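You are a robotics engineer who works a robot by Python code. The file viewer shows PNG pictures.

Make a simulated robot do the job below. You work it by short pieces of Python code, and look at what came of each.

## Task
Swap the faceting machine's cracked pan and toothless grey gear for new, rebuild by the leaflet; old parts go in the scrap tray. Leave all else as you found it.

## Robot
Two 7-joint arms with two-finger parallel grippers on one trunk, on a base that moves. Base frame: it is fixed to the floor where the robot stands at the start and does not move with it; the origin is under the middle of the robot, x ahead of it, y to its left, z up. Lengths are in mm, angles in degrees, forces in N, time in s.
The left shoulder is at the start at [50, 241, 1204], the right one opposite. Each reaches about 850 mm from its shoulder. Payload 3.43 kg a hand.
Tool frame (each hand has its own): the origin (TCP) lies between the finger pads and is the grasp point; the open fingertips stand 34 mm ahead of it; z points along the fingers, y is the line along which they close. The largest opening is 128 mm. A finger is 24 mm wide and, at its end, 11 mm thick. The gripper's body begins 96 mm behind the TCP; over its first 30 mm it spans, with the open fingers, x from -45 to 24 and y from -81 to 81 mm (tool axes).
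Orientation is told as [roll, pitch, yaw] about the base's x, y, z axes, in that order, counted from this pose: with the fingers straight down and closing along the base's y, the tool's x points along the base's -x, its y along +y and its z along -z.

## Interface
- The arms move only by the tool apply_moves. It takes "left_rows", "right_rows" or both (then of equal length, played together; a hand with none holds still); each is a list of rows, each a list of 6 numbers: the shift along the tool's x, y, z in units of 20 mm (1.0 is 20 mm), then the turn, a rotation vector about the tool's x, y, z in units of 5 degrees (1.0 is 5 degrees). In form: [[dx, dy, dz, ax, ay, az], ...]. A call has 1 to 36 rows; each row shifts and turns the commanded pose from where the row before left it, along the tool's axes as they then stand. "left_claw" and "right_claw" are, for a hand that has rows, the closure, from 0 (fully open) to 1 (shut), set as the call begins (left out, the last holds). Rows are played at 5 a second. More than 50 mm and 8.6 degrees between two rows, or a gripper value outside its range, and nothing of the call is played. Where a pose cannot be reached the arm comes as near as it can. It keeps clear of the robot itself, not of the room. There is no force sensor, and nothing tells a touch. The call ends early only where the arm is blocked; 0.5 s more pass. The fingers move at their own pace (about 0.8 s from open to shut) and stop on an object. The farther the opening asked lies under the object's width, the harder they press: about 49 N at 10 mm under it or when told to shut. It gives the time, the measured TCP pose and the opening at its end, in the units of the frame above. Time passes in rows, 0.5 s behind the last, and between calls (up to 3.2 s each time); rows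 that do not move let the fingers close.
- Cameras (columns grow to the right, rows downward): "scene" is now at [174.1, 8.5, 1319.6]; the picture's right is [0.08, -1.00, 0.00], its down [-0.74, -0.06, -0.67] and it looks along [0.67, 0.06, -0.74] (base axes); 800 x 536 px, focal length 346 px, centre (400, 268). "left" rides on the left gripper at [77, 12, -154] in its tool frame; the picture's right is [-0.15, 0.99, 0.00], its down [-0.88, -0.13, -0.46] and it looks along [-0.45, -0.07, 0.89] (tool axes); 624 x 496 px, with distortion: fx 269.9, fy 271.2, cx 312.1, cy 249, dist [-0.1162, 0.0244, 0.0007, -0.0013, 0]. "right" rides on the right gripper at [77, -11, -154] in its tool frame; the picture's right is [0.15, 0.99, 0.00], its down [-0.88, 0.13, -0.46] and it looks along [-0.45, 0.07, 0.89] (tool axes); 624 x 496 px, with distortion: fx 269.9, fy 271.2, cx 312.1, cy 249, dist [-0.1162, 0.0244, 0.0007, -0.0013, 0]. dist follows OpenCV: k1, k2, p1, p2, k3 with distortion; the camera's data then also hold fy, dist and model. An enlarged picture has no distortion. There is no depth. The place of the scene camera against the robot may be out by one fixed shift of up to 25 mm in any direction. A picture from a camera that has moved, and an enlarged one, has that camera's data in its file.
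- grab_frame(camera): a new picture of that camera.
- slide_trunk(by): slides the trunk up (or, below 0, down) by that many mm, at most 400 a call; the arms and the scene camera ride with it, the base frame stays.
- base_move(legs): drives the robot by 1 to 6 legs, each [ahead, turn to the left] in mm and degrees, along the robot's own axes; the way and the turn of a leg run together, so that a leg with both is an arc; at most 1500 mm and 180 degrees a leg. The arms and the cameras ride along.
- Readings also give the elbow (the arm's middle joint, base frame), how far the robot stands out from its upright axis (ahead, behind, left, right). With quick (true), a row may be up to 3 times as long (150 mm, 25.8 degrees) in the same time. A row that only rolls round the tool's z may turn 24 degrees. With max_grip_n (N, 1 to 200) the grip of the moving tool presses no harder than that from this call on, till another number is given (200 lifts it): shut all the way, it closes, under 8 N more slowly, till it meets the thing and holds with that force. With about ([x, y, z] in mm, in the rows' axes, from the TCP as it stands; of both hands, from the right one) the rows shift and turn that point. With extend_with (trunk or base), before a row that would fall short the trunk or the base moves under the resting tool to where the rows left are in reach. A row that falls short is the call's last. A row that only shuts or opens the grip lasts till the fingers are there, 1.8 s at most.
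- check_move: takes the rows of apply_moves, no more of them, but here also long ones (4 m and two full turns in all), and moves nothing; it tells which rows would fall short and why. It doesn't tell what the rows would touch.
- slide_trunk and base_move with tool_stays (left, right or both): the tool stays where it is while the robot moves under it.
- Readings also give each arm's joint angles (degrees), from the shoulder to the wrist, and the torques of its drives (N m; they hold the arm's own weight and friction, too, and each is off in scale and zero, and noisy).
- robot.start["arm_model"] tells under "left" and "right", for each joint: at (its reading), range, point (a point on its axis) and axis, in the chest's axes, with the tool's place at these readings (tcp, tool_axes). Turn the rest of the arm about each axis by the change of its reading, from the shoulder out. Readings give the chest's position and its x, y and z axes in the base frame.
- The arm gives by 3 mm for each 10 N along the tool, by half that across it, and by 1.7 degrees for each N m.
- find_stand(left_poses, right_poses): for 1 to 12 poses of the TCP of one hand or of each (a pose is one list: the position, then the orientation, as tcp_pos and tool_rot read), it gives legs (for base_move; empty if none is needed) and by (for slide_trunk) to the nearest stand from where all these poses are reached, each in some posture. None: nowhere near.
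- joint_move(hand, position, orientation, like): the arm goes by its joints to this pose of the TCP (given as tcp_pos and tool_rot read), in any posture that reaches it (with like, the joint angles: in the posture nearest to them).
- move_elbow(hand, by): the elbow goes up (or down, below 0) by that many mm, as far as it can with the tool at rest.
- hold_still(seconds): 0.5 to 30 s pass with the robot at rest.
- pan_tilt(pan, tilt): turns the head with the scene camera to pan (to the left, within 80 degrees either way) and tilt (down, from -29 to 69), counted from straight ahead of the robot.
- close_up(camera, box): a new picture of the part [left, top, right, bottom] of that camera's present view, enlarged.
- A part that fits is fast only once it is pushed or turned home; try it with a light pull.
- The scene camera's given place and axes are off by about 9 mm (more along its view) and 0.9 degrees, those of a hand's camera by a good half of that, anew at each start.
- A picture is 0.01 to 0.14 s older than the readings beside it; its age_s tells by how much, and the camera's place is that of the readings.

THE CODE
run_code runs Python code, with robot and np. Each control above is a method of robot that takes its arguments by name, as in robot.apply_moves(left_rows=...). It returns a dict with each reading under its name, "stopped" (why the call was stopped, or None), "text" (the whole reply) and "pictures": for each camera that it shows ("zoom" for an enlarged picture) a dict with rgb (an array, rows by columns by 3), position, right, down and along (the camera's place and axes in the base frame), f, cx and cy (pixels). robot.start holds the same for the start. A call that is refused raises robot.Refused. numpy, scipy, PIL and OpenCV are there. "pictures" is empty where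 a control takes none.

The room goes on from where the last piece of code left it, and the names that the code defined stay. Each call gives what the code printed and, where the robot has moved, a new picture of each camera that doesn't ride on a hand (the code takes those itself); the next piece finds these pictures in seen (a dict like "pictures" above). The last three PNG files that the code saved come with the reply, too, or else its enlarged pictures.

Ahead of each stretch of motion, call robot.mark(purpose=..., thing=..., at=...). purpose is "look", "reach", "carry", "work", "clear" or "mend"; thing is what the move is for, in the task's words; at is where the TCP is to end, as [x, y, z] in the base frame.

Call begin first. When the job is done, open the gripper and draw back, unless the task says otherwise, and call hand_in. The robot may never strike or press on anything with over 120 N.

Request:
begin()

```text
The code runs in /workdir/runs/start0.
time_s: 0.0
left_tcp_pos: [402.3, 400.7, 1209.4]
left_tool_rot: [0.1, -0.2, 0.1]
left_width: 128.2
left_joint angles: [-13.1, 130.0, 25.9, 91.0, 129.2, -96.4, 17.4]
left_joint torques: [9.55, 8.37, 3.76, -3.41, -0.01, 0.03, -0.03]
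left_elbow: [114.4, 474.8, 1399.4]
right_tcp_pos: [372.7, 3.2, 1255.2]
right_tool_rot: [0.1, -0.1, 0.0]
right_width: 128.0
right_joint angles: [118.4, 6.8, -71.4, 78.8, 116.0, -114.8, 82.5]
right_joint torques: [11.09, 2.34, 5.46, -2.44, 0.04, -0.04, 0.16]
right_elbow: [319.6, -258.9, 1357.0]
trunk travel left (down, up): [-375.0, 26.0]
robot x, y, heading: [2.1, 0.9, 0.1]
stands out: [447.0, 280.0, 544.0, 325.0]
chest position: [0.0, 0.8, 1203.5]
chest axes: [[1.0, 0.0, 0.0], [0.0, 1.0, 0.0], [0.0, 0.0, 1.0]]
head pan, tilt: [4.7, 47.7]
at 0 s; pictures: scene
```

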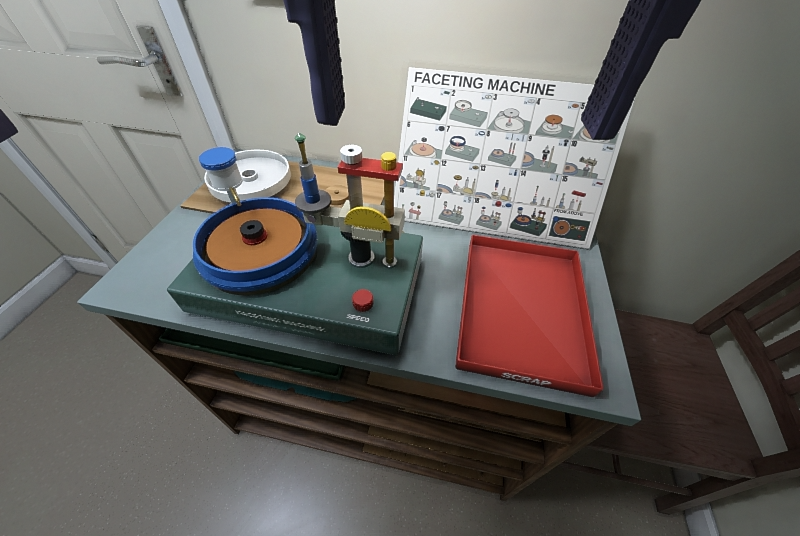

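```python
print(robot.start.keys())
from PIL import Image
import json
for k,v in robot.start.items():
    if k not in ('pictures','text'): print(k, v)
p=robot.start['pictures']['scene']
print({k:v for k,v in p.items() if k!='rgb'})
r=robot.close_up(camera='scene', box=[390,60,640,260])
print(r['text'])
print(r['pictures']['zoom']['rgb'].shape)
r=robot.close_up(camera='scene', box=[160,120,430,330])
```

```text
dict_keys(['stopped', 'text', 'time_s', 'left_tcp_pos', 'left_tool_rot', 'left_width', 'left_joint angles', 'left_joint torques', 'left_elbow', 'right_tcp_pos', 'right_tool_rot', 'right_width', 'right_joint angles', 'right_joint torques', 'right_elbow', 'trunk travel left (down, up)', 'robot x, y, heading', 'stands out', 'chest position', 'chest axes', 'head pan, tilt', 'pictures', 'arm_model'])
stopped None
time_s 0.0
left_tcp_pos [402.3, 400.7, 1209.4]
left_tool_rot [0.1, -0.2, 0.1]
left_width 128.2
left_joint angles [-13.1, 130.0, 25.9, 91.0, 129.2, -96.4, 17.4]
left_joint torques [9.55, 8.37, 3.76, -3.41, -0.01, 0.03, -0.03]
left_elbow [114.4, 474.8, 1399.4]
right_tcp_pos [372.7, 3.2, 1255.2]
right_tool_rot [0.1, -0.1, 0.0]
right_width 128.0
right_joint angles [118.4, 6.8, -71.4, 78.8, 116.0, -114.8, 82.5]
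right_joint torques [11.09, 2.34, 5.46, -2.44, 0.04, -0.04, 0.16]
right_elbow [319.6, -258.9, 1357.0]
trunk travel left (down, up) [-375.0, 26.0]
robot x, y, heading [2.1, 0.9, 0.1]
stands out [447.0, 280.0, 544.0, 325.0]
chest position [0.0, 0.8, 1203.5]
chest axes [[1.0, 0.0, 0.0], [0.0, 1.0, 0.0], [0.0, 0.0, 1.0]]
head pan, tilt [4.7, 47.7]
arm_model {'left': {'at': [-13.06, 129.99, 25.93, 91.03, 129.21, -96.36, 17.39], 'range': [[-66.0, 170.0], [-23.0, 147.0], [-147.0, 147.0], [2.0, 144.0], [-164.0, 164.0], [-115.0, 115.0], [-172.0, 172.0]], 'point': [[50.0, 176.8, 0.0], [50.0, 241.2, 0.0], [63.5, 312.4, 58.2], [114.1, 473.0, 196.5], [208.4, 459.9, 219.8], [402.0, 399.8, 242.6], [402.1, 399.8, 187.6]], 'axis': [[0.0, -1.0, 0.0], [0.9741, 0.0, -0.226], [-0.1453, -0.7661, -0.6261], [0.2702, 0.578, -0.77], [-0.949, 0.2948, -0.1117], [-0.2966, -0.955, 0.0], [-0.001, 0.0003, 1.0]], 'slides': [False, False, False, False, False, False, False], 'tcp': [402.3, 399.7, 6.6], 'tool_axes': [[-1.0, -0.0024, -0.001], [-0.0024, 1.0, -0.0003], [0.001, -0.0003, -1.0]]}, 'right': {'at': [118.42, 6.85, -71.4, 78.82, 115.99, -114.83, 82.5], 'range': [[-66.0, 170.0], [-23.0, 147.0], [-147.0, 147.0], [2.0, 144.0], [-164.0, 164.0], [-115.0, 115.0], [-172.0, 172.0]], 'point': [[50.0, -176.7, 0.0], [50.0, -241.1, 0.0], [131.2, -252.2, 44.0], [319.6, -259.3, 153.2], [348.3, -178.9, 201.4], [372.3, 4.7, 287.0], [372.4, 4.7, 232.0]], 'axis': [[0.0, -1.0, 0.0], [0.476, 0.0, -0.8794], [0.8732, -0.1193, 0.4726], [-0.4846, -0.3167, 0.8154], [0.1178, 0.9, 0.4196], [0.9915, -0.1304, 0.0012], [0.0012, -0.0005, -1.0]], 'slides': [False, False, False, False, False, False, False], 'tcp': [372.6, 4.6, 51.0], 'tool_axes': [[-1.0, -0.0002, -0.0012], [-0.0002, 1.0, -0.0005], [0.0012, -0.0005, -1.0]]}}
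{'position': array([ 174.1,    8.5, 1319.6]), 'right': array([ 0.082 , -0.9966,  0.    ]), 'down': array([-0.7377, -0.0607, -0.6724]), 'along': array([ 0.6702,  0.0552, -0.7402]), 'f': 345.7, 'cx': 400.0, 'cy': 268.0, 'age_s': 0.023}
2.68 times; it has an f, cx and cy of its own
(536, 800, 3)
at 0 s; pictures: 002_zoom.png, 003_zoom.png
```

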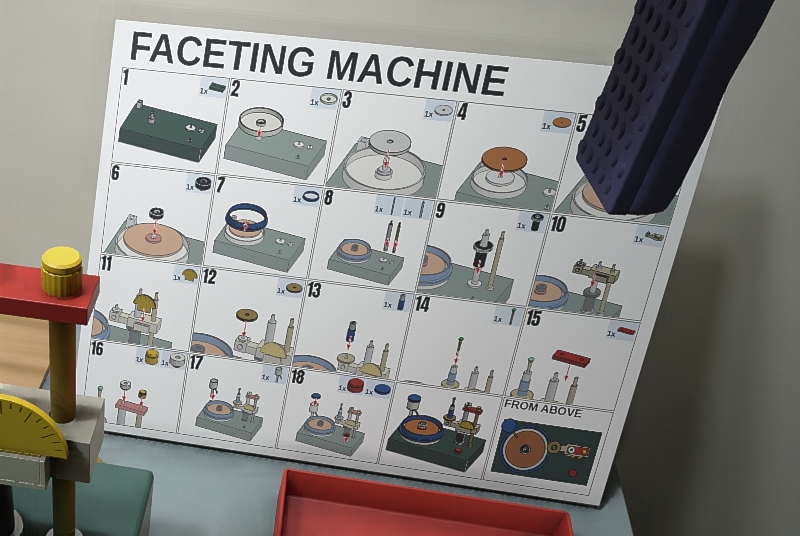

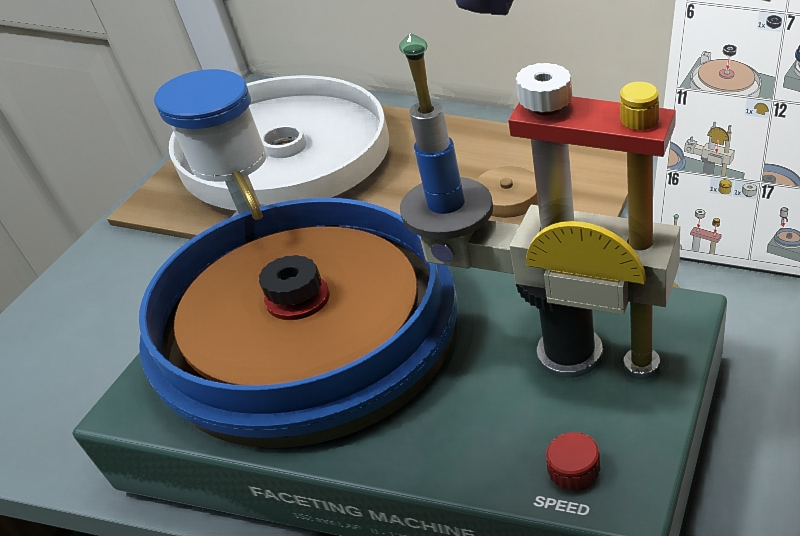

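```python
import cv2, os
def zoom(cam, box, name=None):
    r=robot.close_up(camera=cam, box=box)
    p=r['pictures']['zoom']
    if name: Image.fromarray(p['rgb']).save(name)
    return p
zoom('scene',[405,82,505,150],'a1.png')
zoom('scene',[490,88,600,162],'a2.png')
zoom('scene',[402,122,502,190],'a3.png')
```

```text
at 0 s; pictures: a1.png, a2.png, a3.png
```

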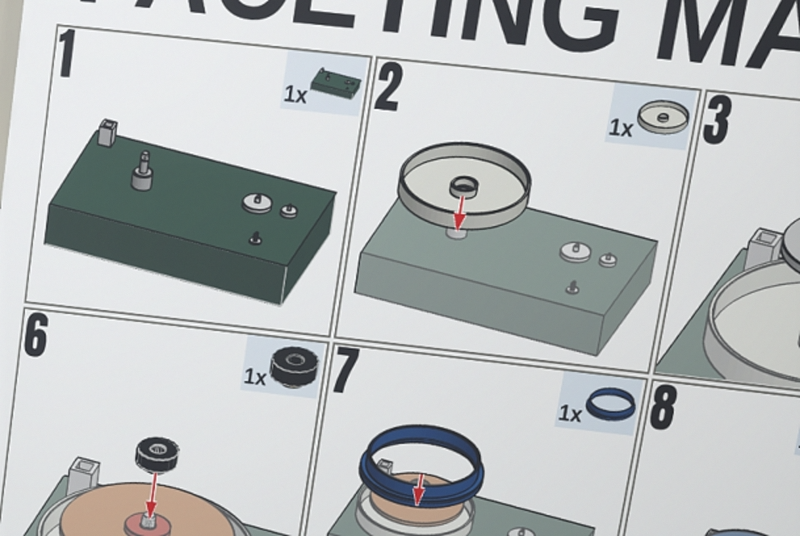

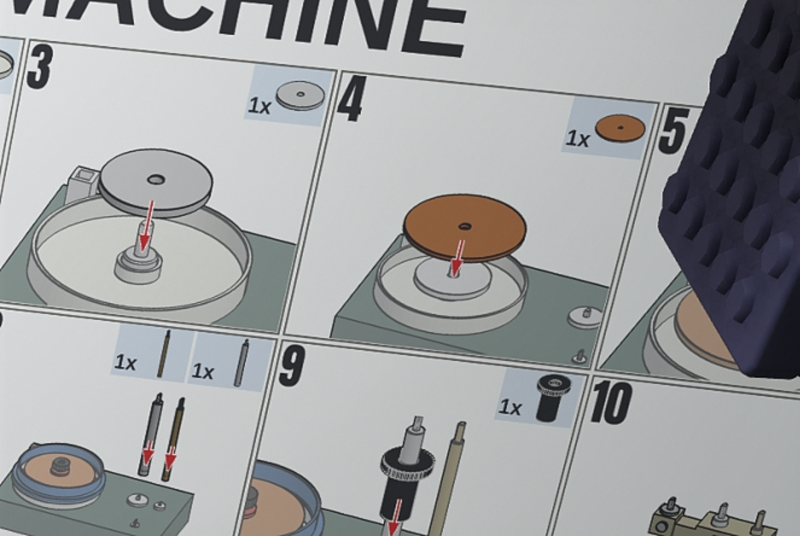

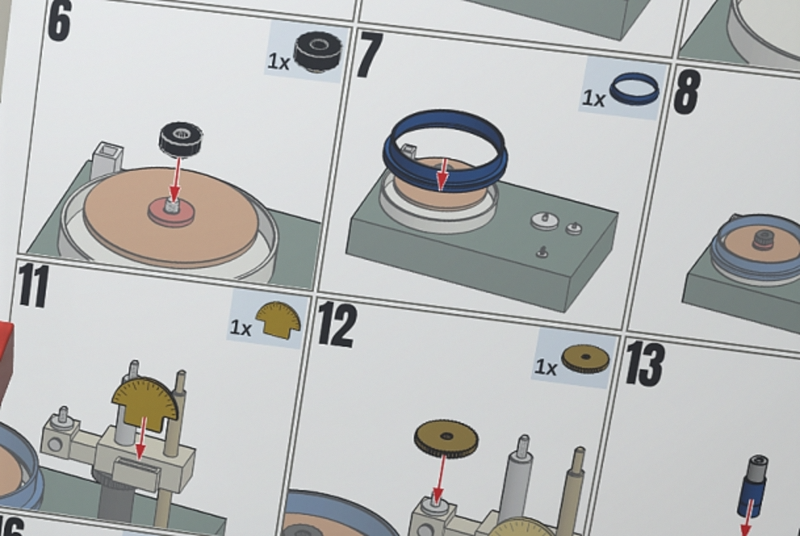

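```python
zoom('scene',[495,130,615,210],'a1.png')
zoom('scene',[396,160,506,234],'a2.png')
zoom('scene',[490,175,605,252],'a3.png')
```

```text
at 0 s; pictures: a1.png, a2.png, a3.png
```

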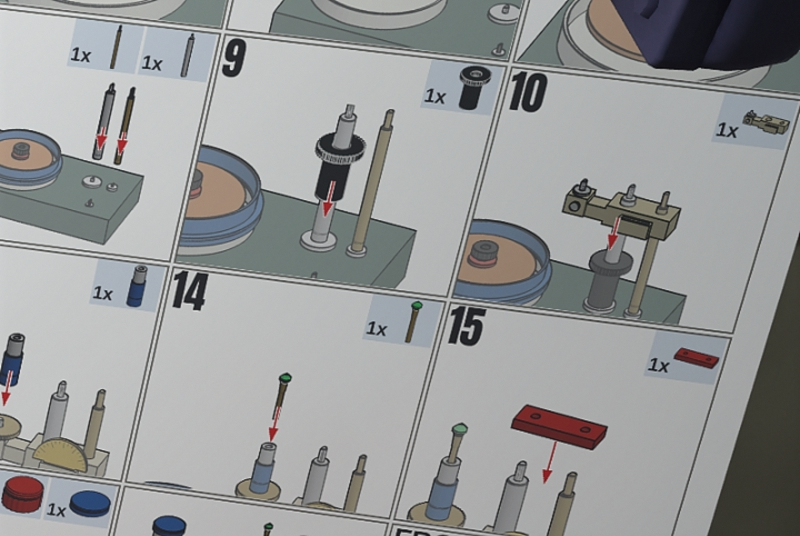

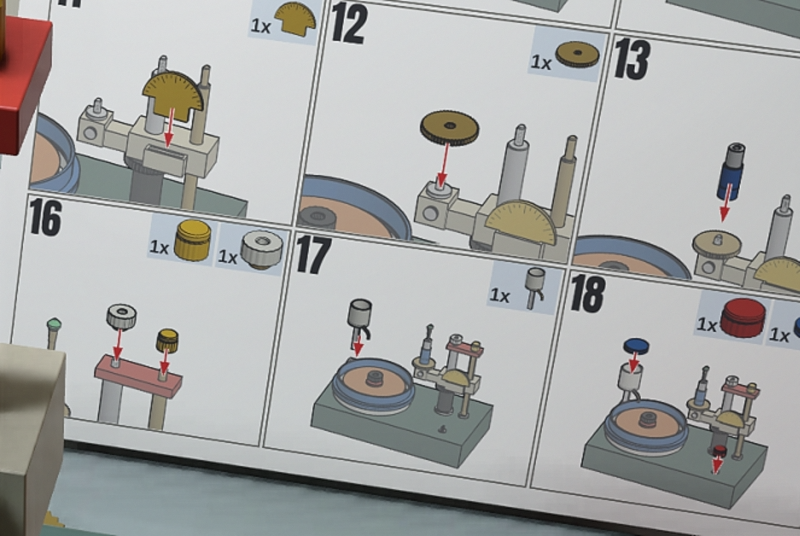

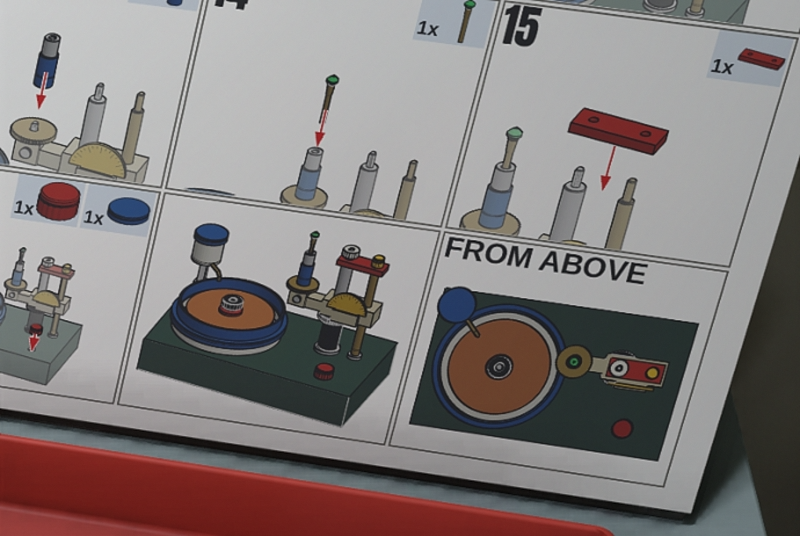

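```python
zoom('scene',[175,135,315,229],'a1.png')
zoom('scene',[280,125,420,219],'a2.png')
zoom('scene',[180,195,330,296],'a3.png')
```

```text
at 0 s; pictures: a1.png, a2.png, a3.png
```

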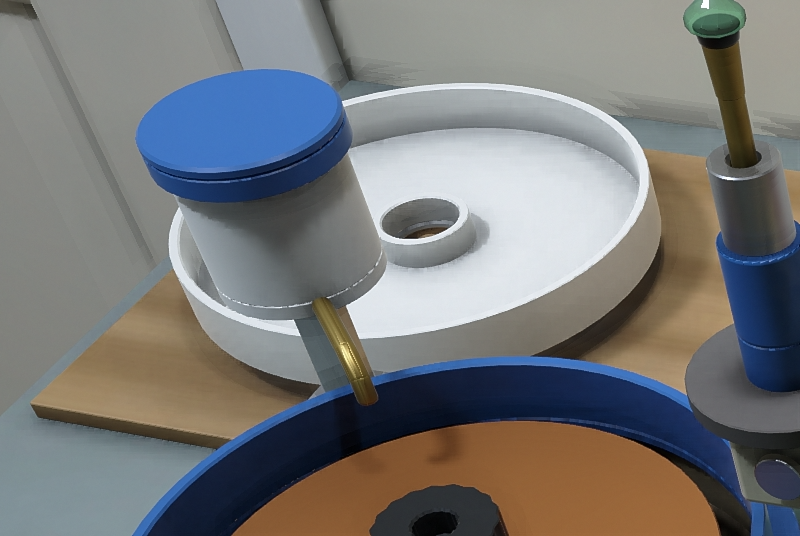

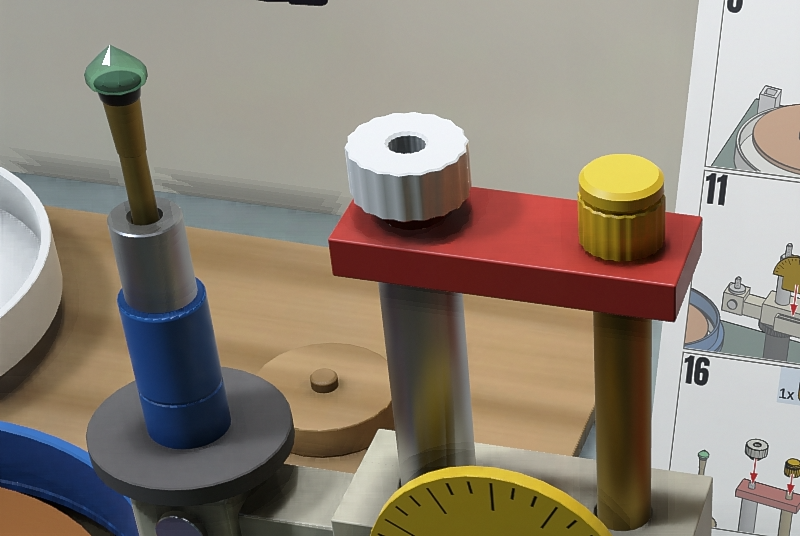

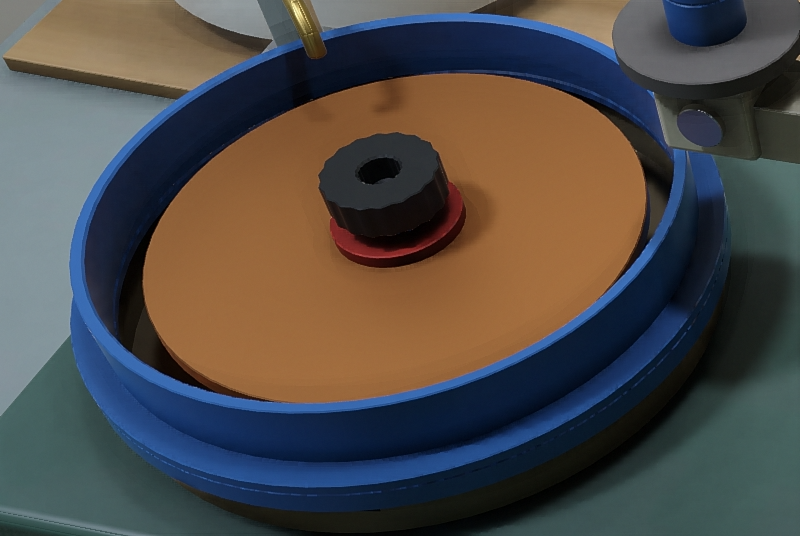

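```python
for c in ['left','right']:
    r=robot.grab_frame(camera=c)
    p=r['pictures'][c]
    print({k:v for k,v in p.items() if k!='rgb'})
    Image.fromarray(p['rgb']).save(c+'.png')
zoom('scene',[310,190,440,277],'a3.png')
```

```text
{'position': array([ 323.8,  411.9, 1363.5]), 'right': array([1.444e-01, 9.896e-01, 1.000e-04]), 'down': array([ 0.8803, -0.1284,  0.4566]), 'along': array([ 0.4519, -0.0658, -0.8897]), 'f': 269.9, 'cx': 312.1, 'cy': 249.0, 'fy': 271.2, 'dist': array([-0.1162,  0.0244,  0.0007, -0.0013,  0.    ]), 'model': 'radial', 'age_s': 0.029}
{'position': array([ 294.3,   -7.5, 1409. ]), 'right': array([-1.471e-01,  9.891e-01, -9.000e-04]), 'down': array([0.88  , 0.1313, 0.4565]), 'along': array([ 0.4516,  0.0663, -0.8897]), 'f': 269.9, 'cx': 312.1, 'cy': 249.0, 'fy': 271.2, 'dist': array([-0.1162,  0.0244,  0.0007, -0.0013,  0.    ]), 'model': 'radial', 'age_s': 0.03}
at 0 s; pictures: left.png, right.png, a3.png
```

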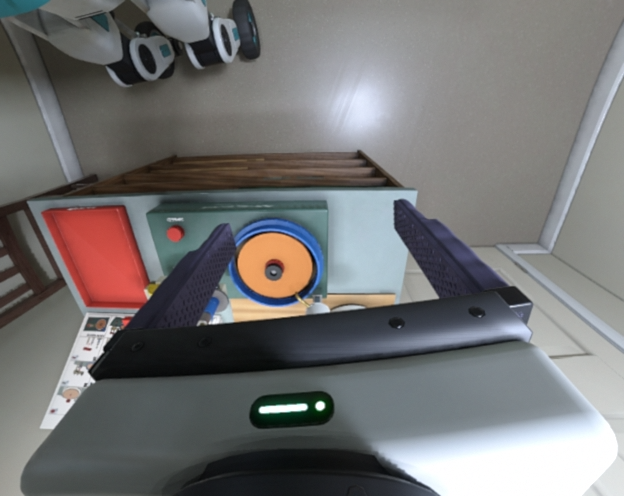

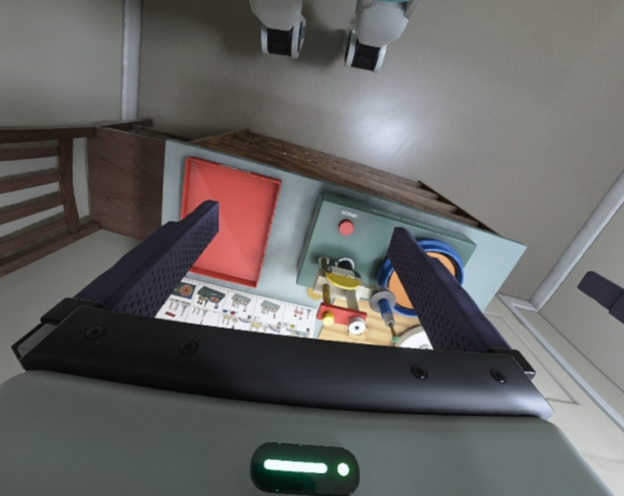

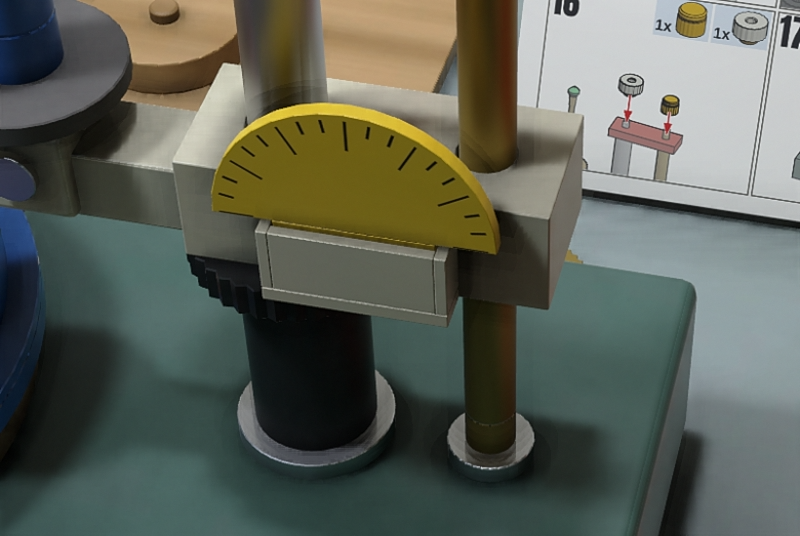

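```python
zoom('right',[280,240,420,350],'a1.png')
zoom('left',[200,200,410,330],'a2.png')
zoom('right',[150,130,330,290],'a3.png')
```

```text
at 0 s; pictures: a1.png, a2.png, a3.png
```

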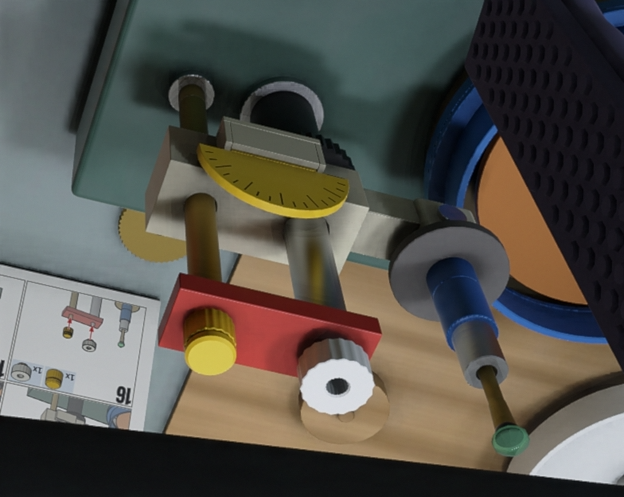

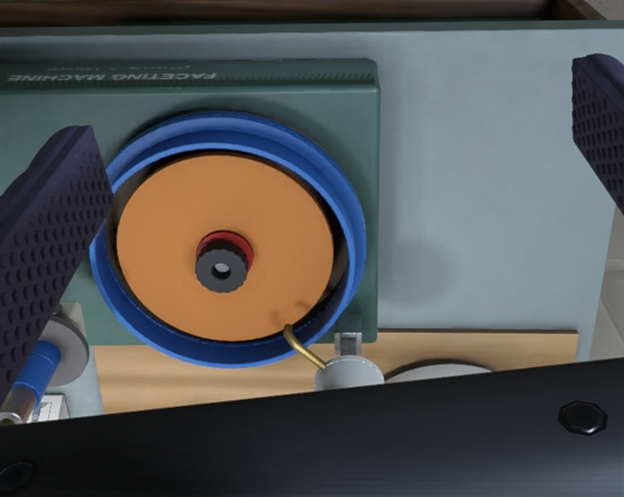

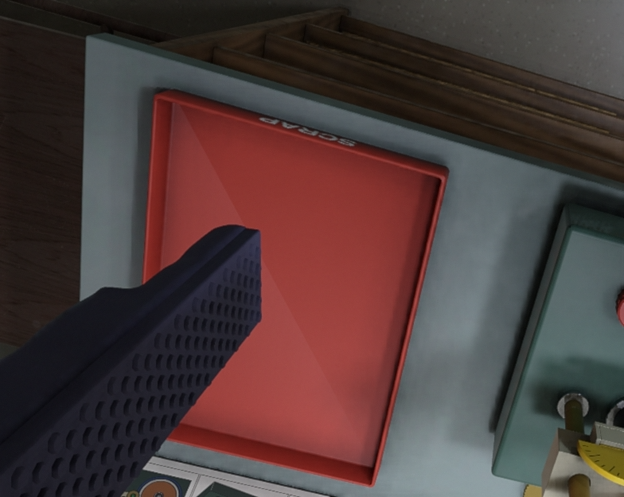

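```python
from scipy.spatial.transform import Rotation as Rot
from scipy.optimize import least_squares
from PIL import ImageDraw
np.set_printoptions(precision=1, suppress=True, linewidth=160)
def ray(p,uv):
    u,v=uv
    f=p['f']; fy=p.get('fy',f)
    if p.get('dist') is not None and np.any(np.array(p['dist'])!=0):
        K=np.array([[f,0,p['cx']],[0,fy,p['cy']],[0,0,1]])
        x,y=cv2.undistortPointsIter(np.array([[[u,v]]],float),K,np.array(p['dist'],float),None,None,(3,100,1e-9))[0,0]
    else:
        x=(u-p['cx'])/f; y=(v-p['cy'])/fy
    d=np.array(p['along'])+x*np.array(p['right'])+y*np.array(p['down'])
    return np.array(p['position'],float), d/np.linalg.norm(d)
def proj(p,X):
    X=np.atleast_2d(np.array(X,float))-np.array(p['position'])
    x=X@np.array(p['right']); y=X@np.array(p['down']); z=X@np.array(p['along'])
    x=x/z; y=y/z
    f=p['f']; fy=p.get('fy',f)
    if p.get('dist') is not None:
        k1,k2,p1,p2,k3=p['dist']; r2=x*x+y*y
        s=1+k1*r2+k2*r2*r2+k3*r2**3
        x,y=x*s+2*p1*x*y+p2*(r2+2*x*x), y*s+p1*(r2+2*y*y)+2*p2*x*y
    return np.stack([p['cx']+f*x,p['cy']+fy*y],1)
def onz(p,uv,z):
    o,d=ray(p,uv); return o+d*(z-o[2])/d[2]
def tri(obs):
    A=np.zeros((3,3));b=np.zeros(3);rs=[]
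    for p,uv in obs:
        o,d=ray(p,uv); M=np.eye(3)-np.outer(d,d); A+=M;b+=M@o; rs.append((o,M))
    X=np.linalg.solve(A,b)
    return X,[round(float(np.linalg.norm(M@(X-o))),1) for o,M in rs]
S1=zoom('scene',[160,120,430,330]); R1=zoom('right',[280,240,420,350]); L1=zoom('left',[200,200,410,330])
S0=robot.start['pictures']['scene']
L0=robot.grab_frame(camera='left')['pictures']['left']; R0=robot.grab_frame(camera='right')['pictures']['right']
print({k:v for k,v in R1.items() if k!='rgb'})
print('white knob',tri([(S1,(543,76)),(R1,(337,386))]))
print('yellow knob',tri([(S1,(639,91)),(R1,(210,354))]))
print('stone',tri([(S1,(413,46)),(R1,(510,440))]))
print('nut',tri([(S1,(288,273)),(L1,(221,268))]))
print('nozzle',tri([(S1,(257,217)),(L1,(288,327))]))
print('speed',tri([(S0,(363,296)),(L0,(175,234)),(R0,(346,228))]))
print('table FL',tri([(S0,(78,302)),(L0,(417,190)),(R0,(526,246))]))
print('table FR',tri([(S0,(640,419)),(L0,(28,201)),(R0,(165,140))]))
```

```text
{'position': array([ 294.3,   -7.5, 1409. ]), 'right': array([-0.1,  1. , -0. ]), 'down': array([0.9, 0.1, 0.5]), 'along': array([ 0.5,  0.1, -0.9]), 'f': 1165.0, 'cx': 140.7, 'cy': 43.4, 'age_s': 0.03}
white knob (array([ 583.1,  106.5, 1090.6]), [0.5, 0.5])
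yellow knob (array([ 576.9,   57.8, 1088.3]), [1.5, 1.5])
stone (array([ 592. ,  173. , 1098.8]), [1.1, 1.1])
nut (array([589. , 297. , 931.7]), [7.0, 7.0])
nozzle (array([636.2, 334. , 939.5]), [6.6, 6.6])
speed (array([505.6,  98.1, 871.7]), [6.3, 6.9, 0.8])
table FL (array([499.9, 609.4, 814.1]), [8.0, 2.6, 9.2])
table FR (array([ 392.1, -348.3,  752.9]), [6.2, 4.7, 2.9])
at 0 s; pictures: 019_zoom.png, 020_zoom.png, 021_zoom.png
```

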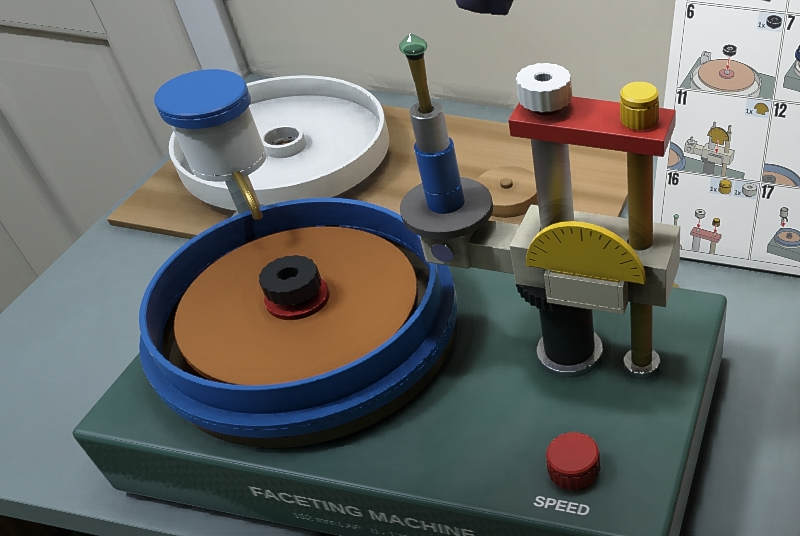

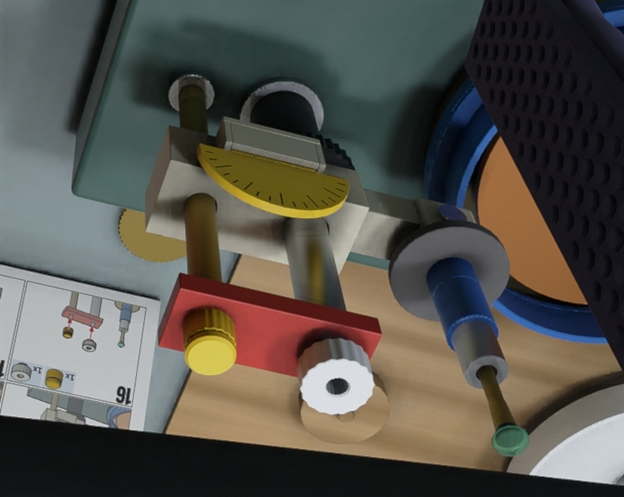

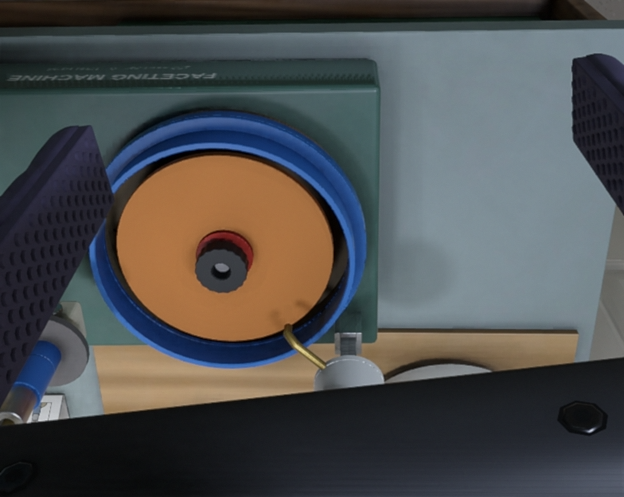

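```python
import time, pickle
SZ={'scene':(800,536),'left':(624,496),'right':(624,496)}
def hires(cam, box=None, scale=5.0):
    """stitch close-ups into a single undistorted pinhole picture"""
    W,H=SZ[cam]
    if box is None: box=[0,0,W,H]
    tw,th=W/scale,H/scale
    nx=max(1,int(np.ceil((box[2]-box[0]-tw)/(tw*0.8)))+1); ny=max(1,int(np.ceil((box[3]-box[1]-th)/(th*0.8)))+1)
    xs=np.linspace(box[0],max(box[0],box[2]-tw),nx); ys=np.linspace(box[1],max(box[1],box[3]-th),ny)
    T=[]
    for y in ys:
        for x in xs:
            x=min(x,W-tw); y=min(y,H-th)
            T.append(robot.close_up(camera=cam,box=[int(x),int(y),int(x+tw),int(y+th)])['pictures']['zoom'])
    F=(345.7 if cam=='scene' else 269.9)*scale
    x0=min((-0.5-t['cx'])/t['f'] for t in T); x1=max((W-0.5-t['cx'])/t['f'] for t in T)
    y0=min((-0.5-t['cy'])/t['f'] for t in T); y1=max((H-0.5-t['cy'])/t['f'] for t in T)
    cx,cy=-x0*F,-y0*F; Wn,Hn=int((x1-x0)*F),int((y1-y0)*F)
    acc=np.zeros((Hn,Wn,3),np.float32); wt=np.zeros((Hn,Wn),np.float32)
    for t in T:
        h,w=t['rgb'].shape[:2]
        ww=np.minimum.outer(np.minimum(np.arange(h)+1,h-np.arange(h)),np.minimum(np.arange(w)+1,w-np.arange(w))).astype(np.float32)
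        s=F/t['f']; M=np.array([[s,0,cx-s*t['cx']],[0,s,cy-s*t['cy']]])
        im=cv2.warpAffine(t['rgb'].astype(np.float32),M,(Wn,Hn),flags=cv2.INTER_LINEAR,borderMode=cv2.BORDER_REPLICATE)
        w2=cv2.warpAffine(ww,M,(Wn,Hn))
        acc+=im*w2[...,None]; wt+=w2
    rgb=(acc/np.maximum(wt,1e-6)[...,None]).clip(0,255).astype(np.uint8)
    t=T[0]
    return dict(rgb=rgb,position=np.array(t['position']),right=np.array(t['right']),down=np.array(t['down']),along=np.array(t['along']),f=F,cx=cx,cy=cy,cam=cam)
t0=time.time()
PIC={}
PIC['s0']=hires('scene',[60,60,660,440]); print(time.time()-t0)
PIC['l0']=hires('left',[10,170,540,340]); PIC['r0']=hires('right',[90,120,540,370]); print(time.time()-t0)
for k in PIC: print(k,PIC[k]['rgb'].shape)
def save(p,name,maxw=1500):
    im=Image.fromarray(p['rgb'] if isinstance(p,dict) else p)
    if im.width>maxw: im=im.resize((maxw,int(im.height*maxw/im.width)),Image.LANCZOS)
    im.save(name)
save(PIC['s0'],'a1.png'); save(PIC['l0'],'a2.png'); save(PIC['r0'],'a3.png')
```

```text
25.69218611717224
50.469733476638794
s0 (1900, 3005, 3)
l0 (1028, 2983, 3)
r0 (1419, 2504, 3)
at 0 s; pictures: a1.png, a2.png, a3.png
```

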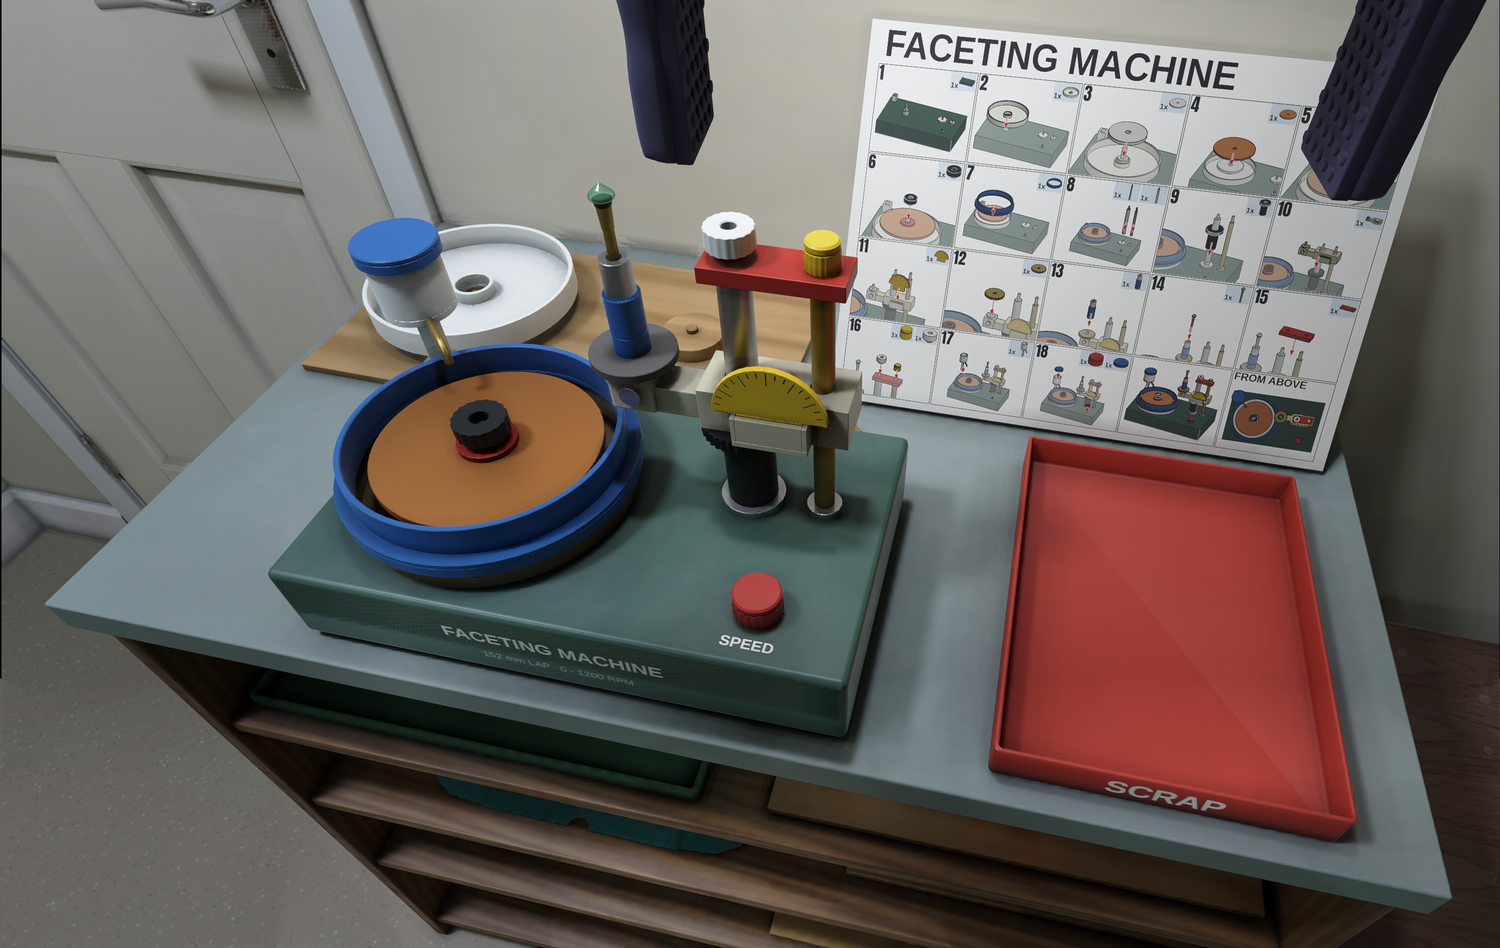

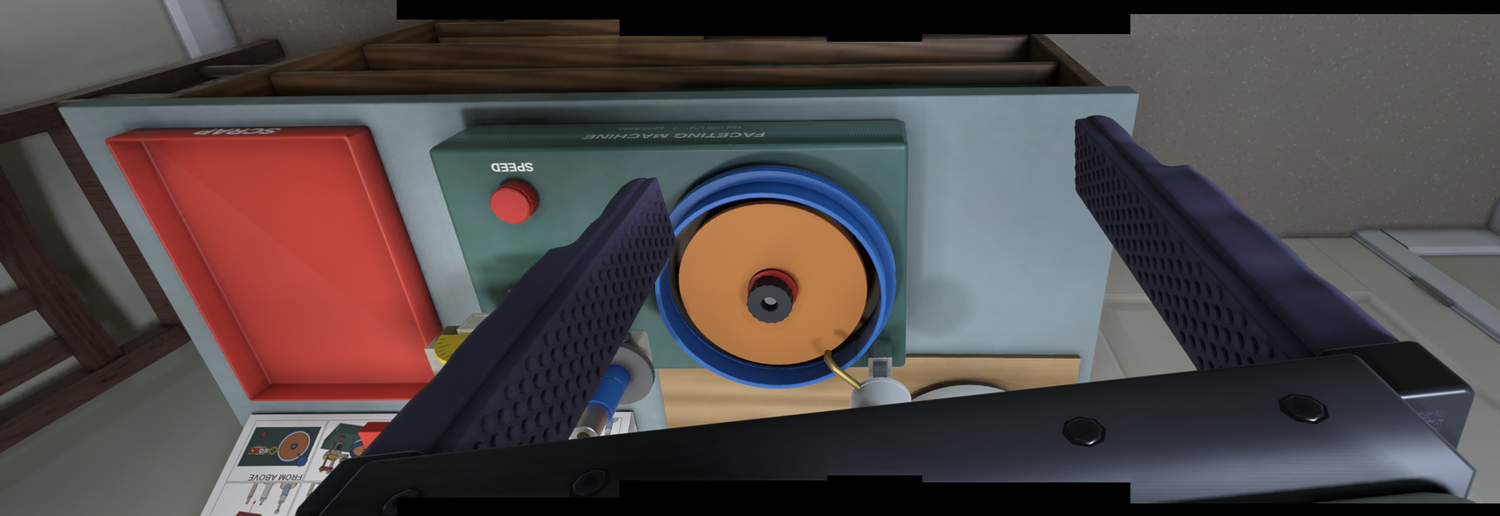

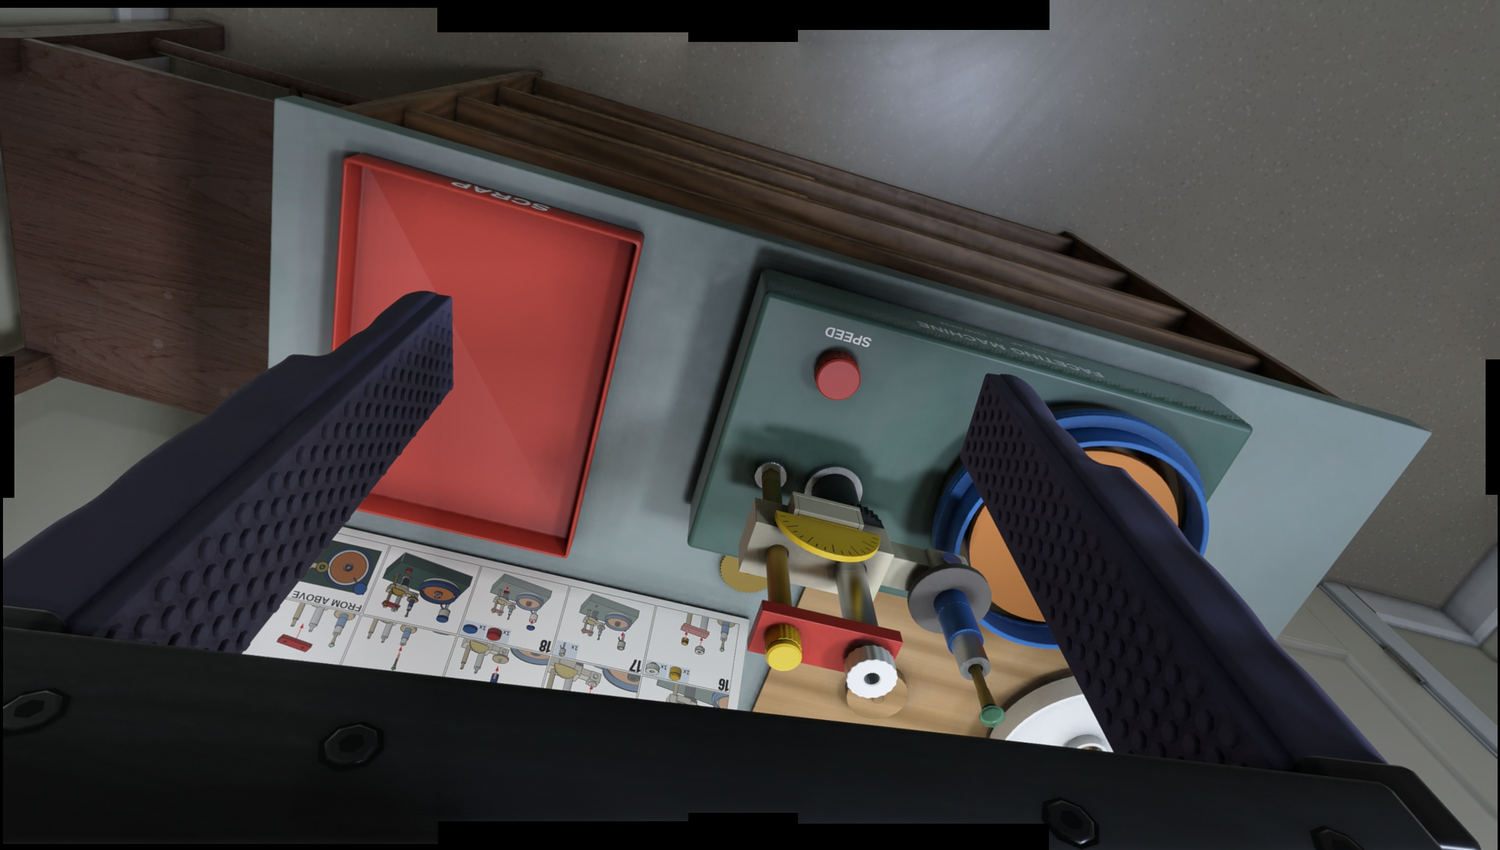

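```python
def montage(items,name,half=30,mag=3,cols=8):
    """items: (pic, uv, label); ticks every 10 px, cross at uv"""
    S=2*half*mag; rows=(len(items)+cols-1)//cols
    out=Image.new('RGB',(S*min(cols,len(items)),S*rows))
    for i,(p,uv,lab) in enumerate(items):
        if isinstance(p,str): p=PIC[p]
        M=np.array([[mag,0,S/2-mag*uv[0]],[0,mag,S/2-mag*uv[1]]],float)
        im=cv2.warpAffine(p['rgb'],M,(S,S),flags=cv2.INTER_CUBIC)
        im=(255*(im/255.)**0.75).astype(np.uint8)
        im=Image.fromarray(im); d=ImageDraw.Draw(im)
        c=S/2
        for a,b in ((4,12),(-12,-4)):
            d.line([c+a,c,c+b,c],fill=(0,255,0)); d.line([c,c+a,c,c+b],fill=(0,255,0))
        d.point([c,c],fill=(255,0,255))
        d.text((2,2),lab,fill=(255,255,0)); d.rectangle([0,0,S-1,S-1],outline=(0,0,0))
        out.paste(im,((i%cols)*S,(i//cols)*S))
    out.save(name)
ks,kl,kr=3005/1500,2983/1500,2504/1500
OBS={}
def add(n,k,uv,s=1): OBS.setdefault(n,{})[k]=np.array(uv,float)*s
add('tFL','s0',(47,603),ks);add('tFL','l0',(1138,94),kl);add('tFL','r0',(1431,433),kr)
add('tFR','s0',(1451,897),ks);add('tFR','l0',(58,104),kl);add('tFR','r0',(275,98),kr)
add('speed','s0',(757,593),ks);add('speed','l0',(510,204),kl);add('speed','r0',(837,378),kr)
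add('nut','s0',(479,417),ks);add('nut','l0',(769,303),kl)
add('white','s0',(729,226),ks);add('white','r0',(872,678),kr)
add('yellow','s0',(822,242),ks);add('yellow','r0',(784,655),kr)
add('bFL','s0',(303,364),ks);add('bFL','l0',(1080,357),kl)
add('trFL','s0',(991,752),ks);add('trFL','l0',(347,137),kl);add('trFL','r0',(641,244),kr)
add('trFR','s0',(1354,818),ks);add('trFR','l0',(107,141),kl);add('trFR','r0',(345,160),kr)
add('trBL','s0',(1030,438),ks);add('trBL','r0',(568,556),kr)
add('trBR','s0',(1295,478),ks);add('trBR','l0',(250,399),kl)
add('mFL','s0',(270,575),ks);add('mFL','l0',(906,143),kl);add('mFL','r0',(1251,429),kr)
add('mFR','s0',(843,683),ks);add('mFR','l0',(432,151),kl);add('mFR','r0',(768,292),kr)
add('mBR','s0',(906,440),ks);add('mBR','r0',(689,544),kr)
montage([(k,uv,n+' '+k) for n in OBS for k,uv in OBS[n].items()],'a1.png')
```

```text
at 0 s; pictures: a1.png
```

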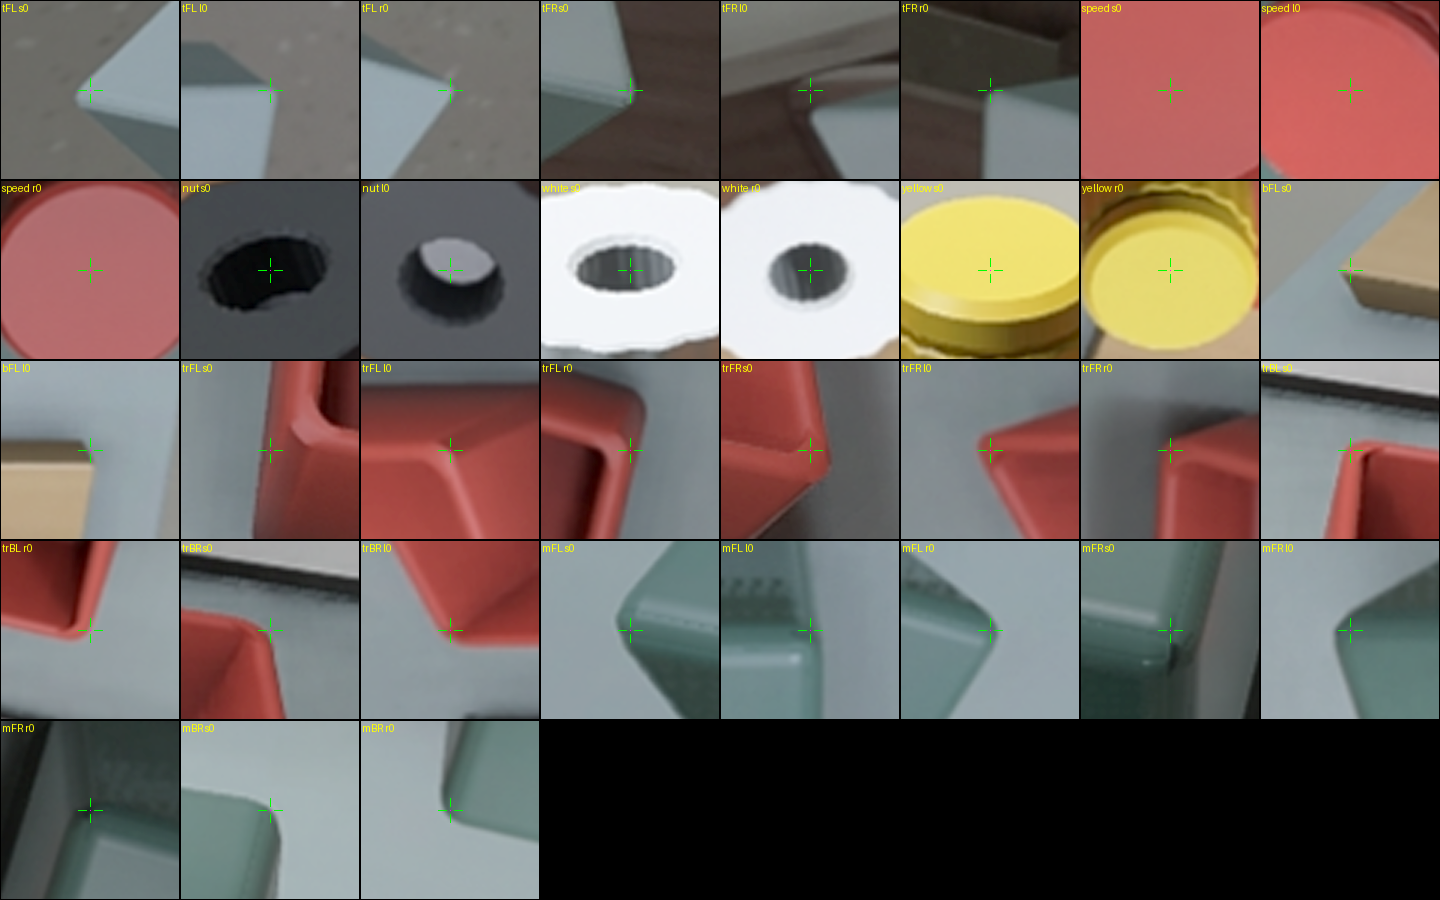

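```python
def nudge(n,k,d,mag=3): OBS[n][k]=OBS[n][k]+np.array(d)/mag
for n,k,d in [('tFL','s0',(-13,6)),('tFL','l0',(6,-2)),('tFL','r0',(3,0)),('tFR','s0',(5,11)),('tFR','l0',(0,21)),('tFR','r0',(-4,3)),
 ('nut','s0',(-5,0)),('nut','l0',(2,10)),('white','s0',(-5,-7)),('white','r0',(0,5)),('yellow','s0',(1,-22)),('yellow','r0',(3,17)),('bFL','s0',(-10,-2)),('bFL','l0',(4,13)),
 ('trFL','s0',(30,-15)),('trFL','l0',(-6,3)),('trFL','r0',(-9,-3)),('trFR','s0',(12,16)),('trFR','l0',(-8,-5)),('trFR','r0',(-2,0)),('trBL','s0',(2,-3)),('trBL','r0',(-10,3)),
 ('trBR','s0',(-10,-4)),('trBR','l0',(0,10)),('mFL','s0',(-5,-12)),('mFL','l0',(5,18)),('mFL','r0',(2,4)),('mFR','s0',(2,15)),('mFR','l0',(-7,2)),('mFR','r0',(-5,15)),('mBR','s0',(0,-2)),('mBR','r0',(0,5)),
 ('speed','r0',(3,5)),('speed','l0',(-5,25)),('speed','s0',(-3,-10))]: nudge(n,k,d)
CAL={c:np.zeros(6) for c in SZ}   # shift (mm) and rotation (deg) in the camera's own axes
def corr(p,cal=None,extra=None):
    c=(cal or CAL)[p['cam']]
    if extra is not None: c=c+extra
    R=np.stack([p['right'],p['down'],p['along']],1)
    u,s,vt=np.linalg.svd(R); R=u@vt
    R2=R@Rot.from_rotvec(np.radians(c[3:])).as_matrix()
    q=dict(p); q['position']=np.array(p['position'])+R@c[:3]; q['right'],q['down'],q['along']=R2.T
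    return q
SAMEZ=[['tFL','tFR'],['trFL','trFR','trBL','trBR'],['mFL','mFR','mBR']]
PTS={}
def ba(verbose=True):
    names=[n for n in OBS if len(OBS[n])>1]
    X0=np.array([tri([(corr(PIC[k]),uv) for k,uv in OBS[n].items()])[0] for n in names])
    cams=list(SZ)
    def res(x):
        cal={c:x[6*i:6*i+6] for i,c in enumerate(cams)}; X=x[18:].reshape(-1,3)
        P={k:corr(PIC[k],cal) for k in PIC}; r=[]
        for n,Xn in zip(names,X):
            for k,uv in OBS[n].items(): r+=list((proj(P[k],Xn)[0]-uv)/2.0)
        for g in SAMEZ:
            z=np.array([X[names.index(n),2] for n in g]); r+=list((z-z.mean())/0.5)
        r+=list(cal['scene']/[12,12,13,.55,.55,.55])
        for c in ('left','right'): r+=list(cal[c]/[3,3,3.5,.32,.32,.32])
        return np.array(r)
    s=least_squares(res,np.r_[np.concatenate([CAL[c] for c in cams]),X0.ravel()],loss='soft_l1')
    for i,c in enumerate(cams): CAL[c]=s.x[6*i:6*i+6].copy()
    sd=np.sqrt(np.diag(np.linalg.inv(s.jac.T@s.jac)))
    for i,c in enumerate(cams): print(c,np.round(CAL[c],2).tolist(),np.round(sd[6*i:6*i+6],2).tolist())
    for n,Xn,e in zip(names,s.x[18:].reshape(-1,3),sd[18:].reshape(-1,3)):
        PTS[n]=Xn
        if verbose: print(n,Xn,e,[round(float(np.linalg.norm(proj(corr(PIC[k]),Xn)[0]-uv)),1) for k,uv in OBS[n].items()])
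ba()
```

```text
scene [-8.66, 0.42, 21.13, -0.47, 0.61, -0.53] [3.0, 4.03, 5.54, 0.29, 0.26, 0.2]
left [0.19, 1.83, -10.23, -0.22, -0.3, -0.13] [3.0, 3.15, 6.24, 0.25, 0.26, 0.22]
right [-0.52, -2.16, 3.53, 0.21, 0.05, -0.0] [3.0, 3.29, 5.57, 0.32, 0.24, 0.22]
tFL [508.1 619.9 791.2] [5.4 6.7 8.9] [0.3, 0.8, 0.6]
tFR [ 384.4 -321.4  791.1] [4.9 7.8 8.9] [0.2, 0.8, 0.5]
speed [500.   95.1 881.4] [4.6 3.2 7.4] [0.7, 2.0, 2.6]
nut [594.9 292.1 921.8] [5.2 3.2 7.2] [0.2, 0.3]
white [ 597.1  112.8 1068.7] [5.6 3.  6.5] [0.1, 0.2]
yellow [ 590.4   62.7 1068. ] [5.5 3.2 6.5] [0.6, 0.8]
bFL [780.6 567.  799.9] [8.2 6.5 9.4] [0.3, 0.4]
trFL [439.8 -56.7 820.9] [4.6 4.3 8.2] [1.1, 0.6, 0.9]
trFR [ 413.  -262.7  820.9] [4.8 6.7 8.3] [0.6, 0.6, 0.2]
trBL [722.1 -93.7 820.9] [7.2 5.1 8.3] [0.6, 0.7]
trBR [ 695.6 -299.4  821. ] [7.  7.5 8.3] [0.2, 0.3]
mFL [502.  415.  859.4] [4.8 4.  7.7] [0.4, 0.4, 0.1]
mFR [452.5  37.7 859.5] [4.5 3.5 7.7] [0.5, 0.6, 1.2]
mBR [667.8   9.3 859.5] [6.3 4.1 7.7] [0.4, 0.4]
at 0 s; pictures: none, as the robot has not moved
```

```python
def view(k,box,name,mag=1.0,gamma=0.8,curves=None,step=100):
    p=PIC[k] if isinstance(k,str) else k
    x0,y0,x1,y1=[int(b) for b in box]
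    M=np.array([[mag,0,-mag*x0],[0,mag,-mag*y0]],float)
    im=cv2.warpAffine(p['rgb'],M,(int((x1-x0)*mag),int((y1-y0)*mag)),flags=cv2.INTER_CUBIC if mag>=1 else cv2.INTER_AREA)
    im=Image.fromarray((255*(im/255.)**gamma).astype(np.uint8)); d=ImageDraw.Draw(im)
    for x in range(-(-x0//step)*step,x1,step):
        d.line([(x-x0)*mag,0,(x-x0)*mag,8],fill=(255,255,0)); d.text(((x-x0)*mag+2,8),str(x),fill=(255,255,0))
    for y in range(-(-y0//step)*step,y1,step):
        d.line([0,(y-y0)*mag,8,(y-y0)*mag],fill=(255,255,0)); d.text((10,(y-y0)*mag-4),str(y),fill=(255,255,0))
    for C in (curves or []):
        uv=(proj(corr(p),C)-[x0,y0])*mag
        for a in uv: d.ellipse([a[0]-1,a[1]-1,a[0]+1,a[1]+1],fill=(0,255,0))
    if name: im.save(name)
    return im
def circ(c,r,n=60,a0=0,a1=360):
    t=np.radians(np.linspace(a0,a1,n,endpoint=False)); return np.array(c)+r*np.stack([np.cos(t),np.sin(t),0*t],1)
view('s0',[620,400,1420,1220],'a1.png',1.3)
view('l0',[1250,280,1900,850],'a2.png',1.5)
z1=zoom('left',[0,0,300,140]); z2=zoom('right',[200,0,460,110])
Image.fromarray(np.hstack([z1['rgb'],z2['rgb']])).save('a3.png')
```

```text
at 0 s; pictures: a1.png, a2.png, a3.png
```

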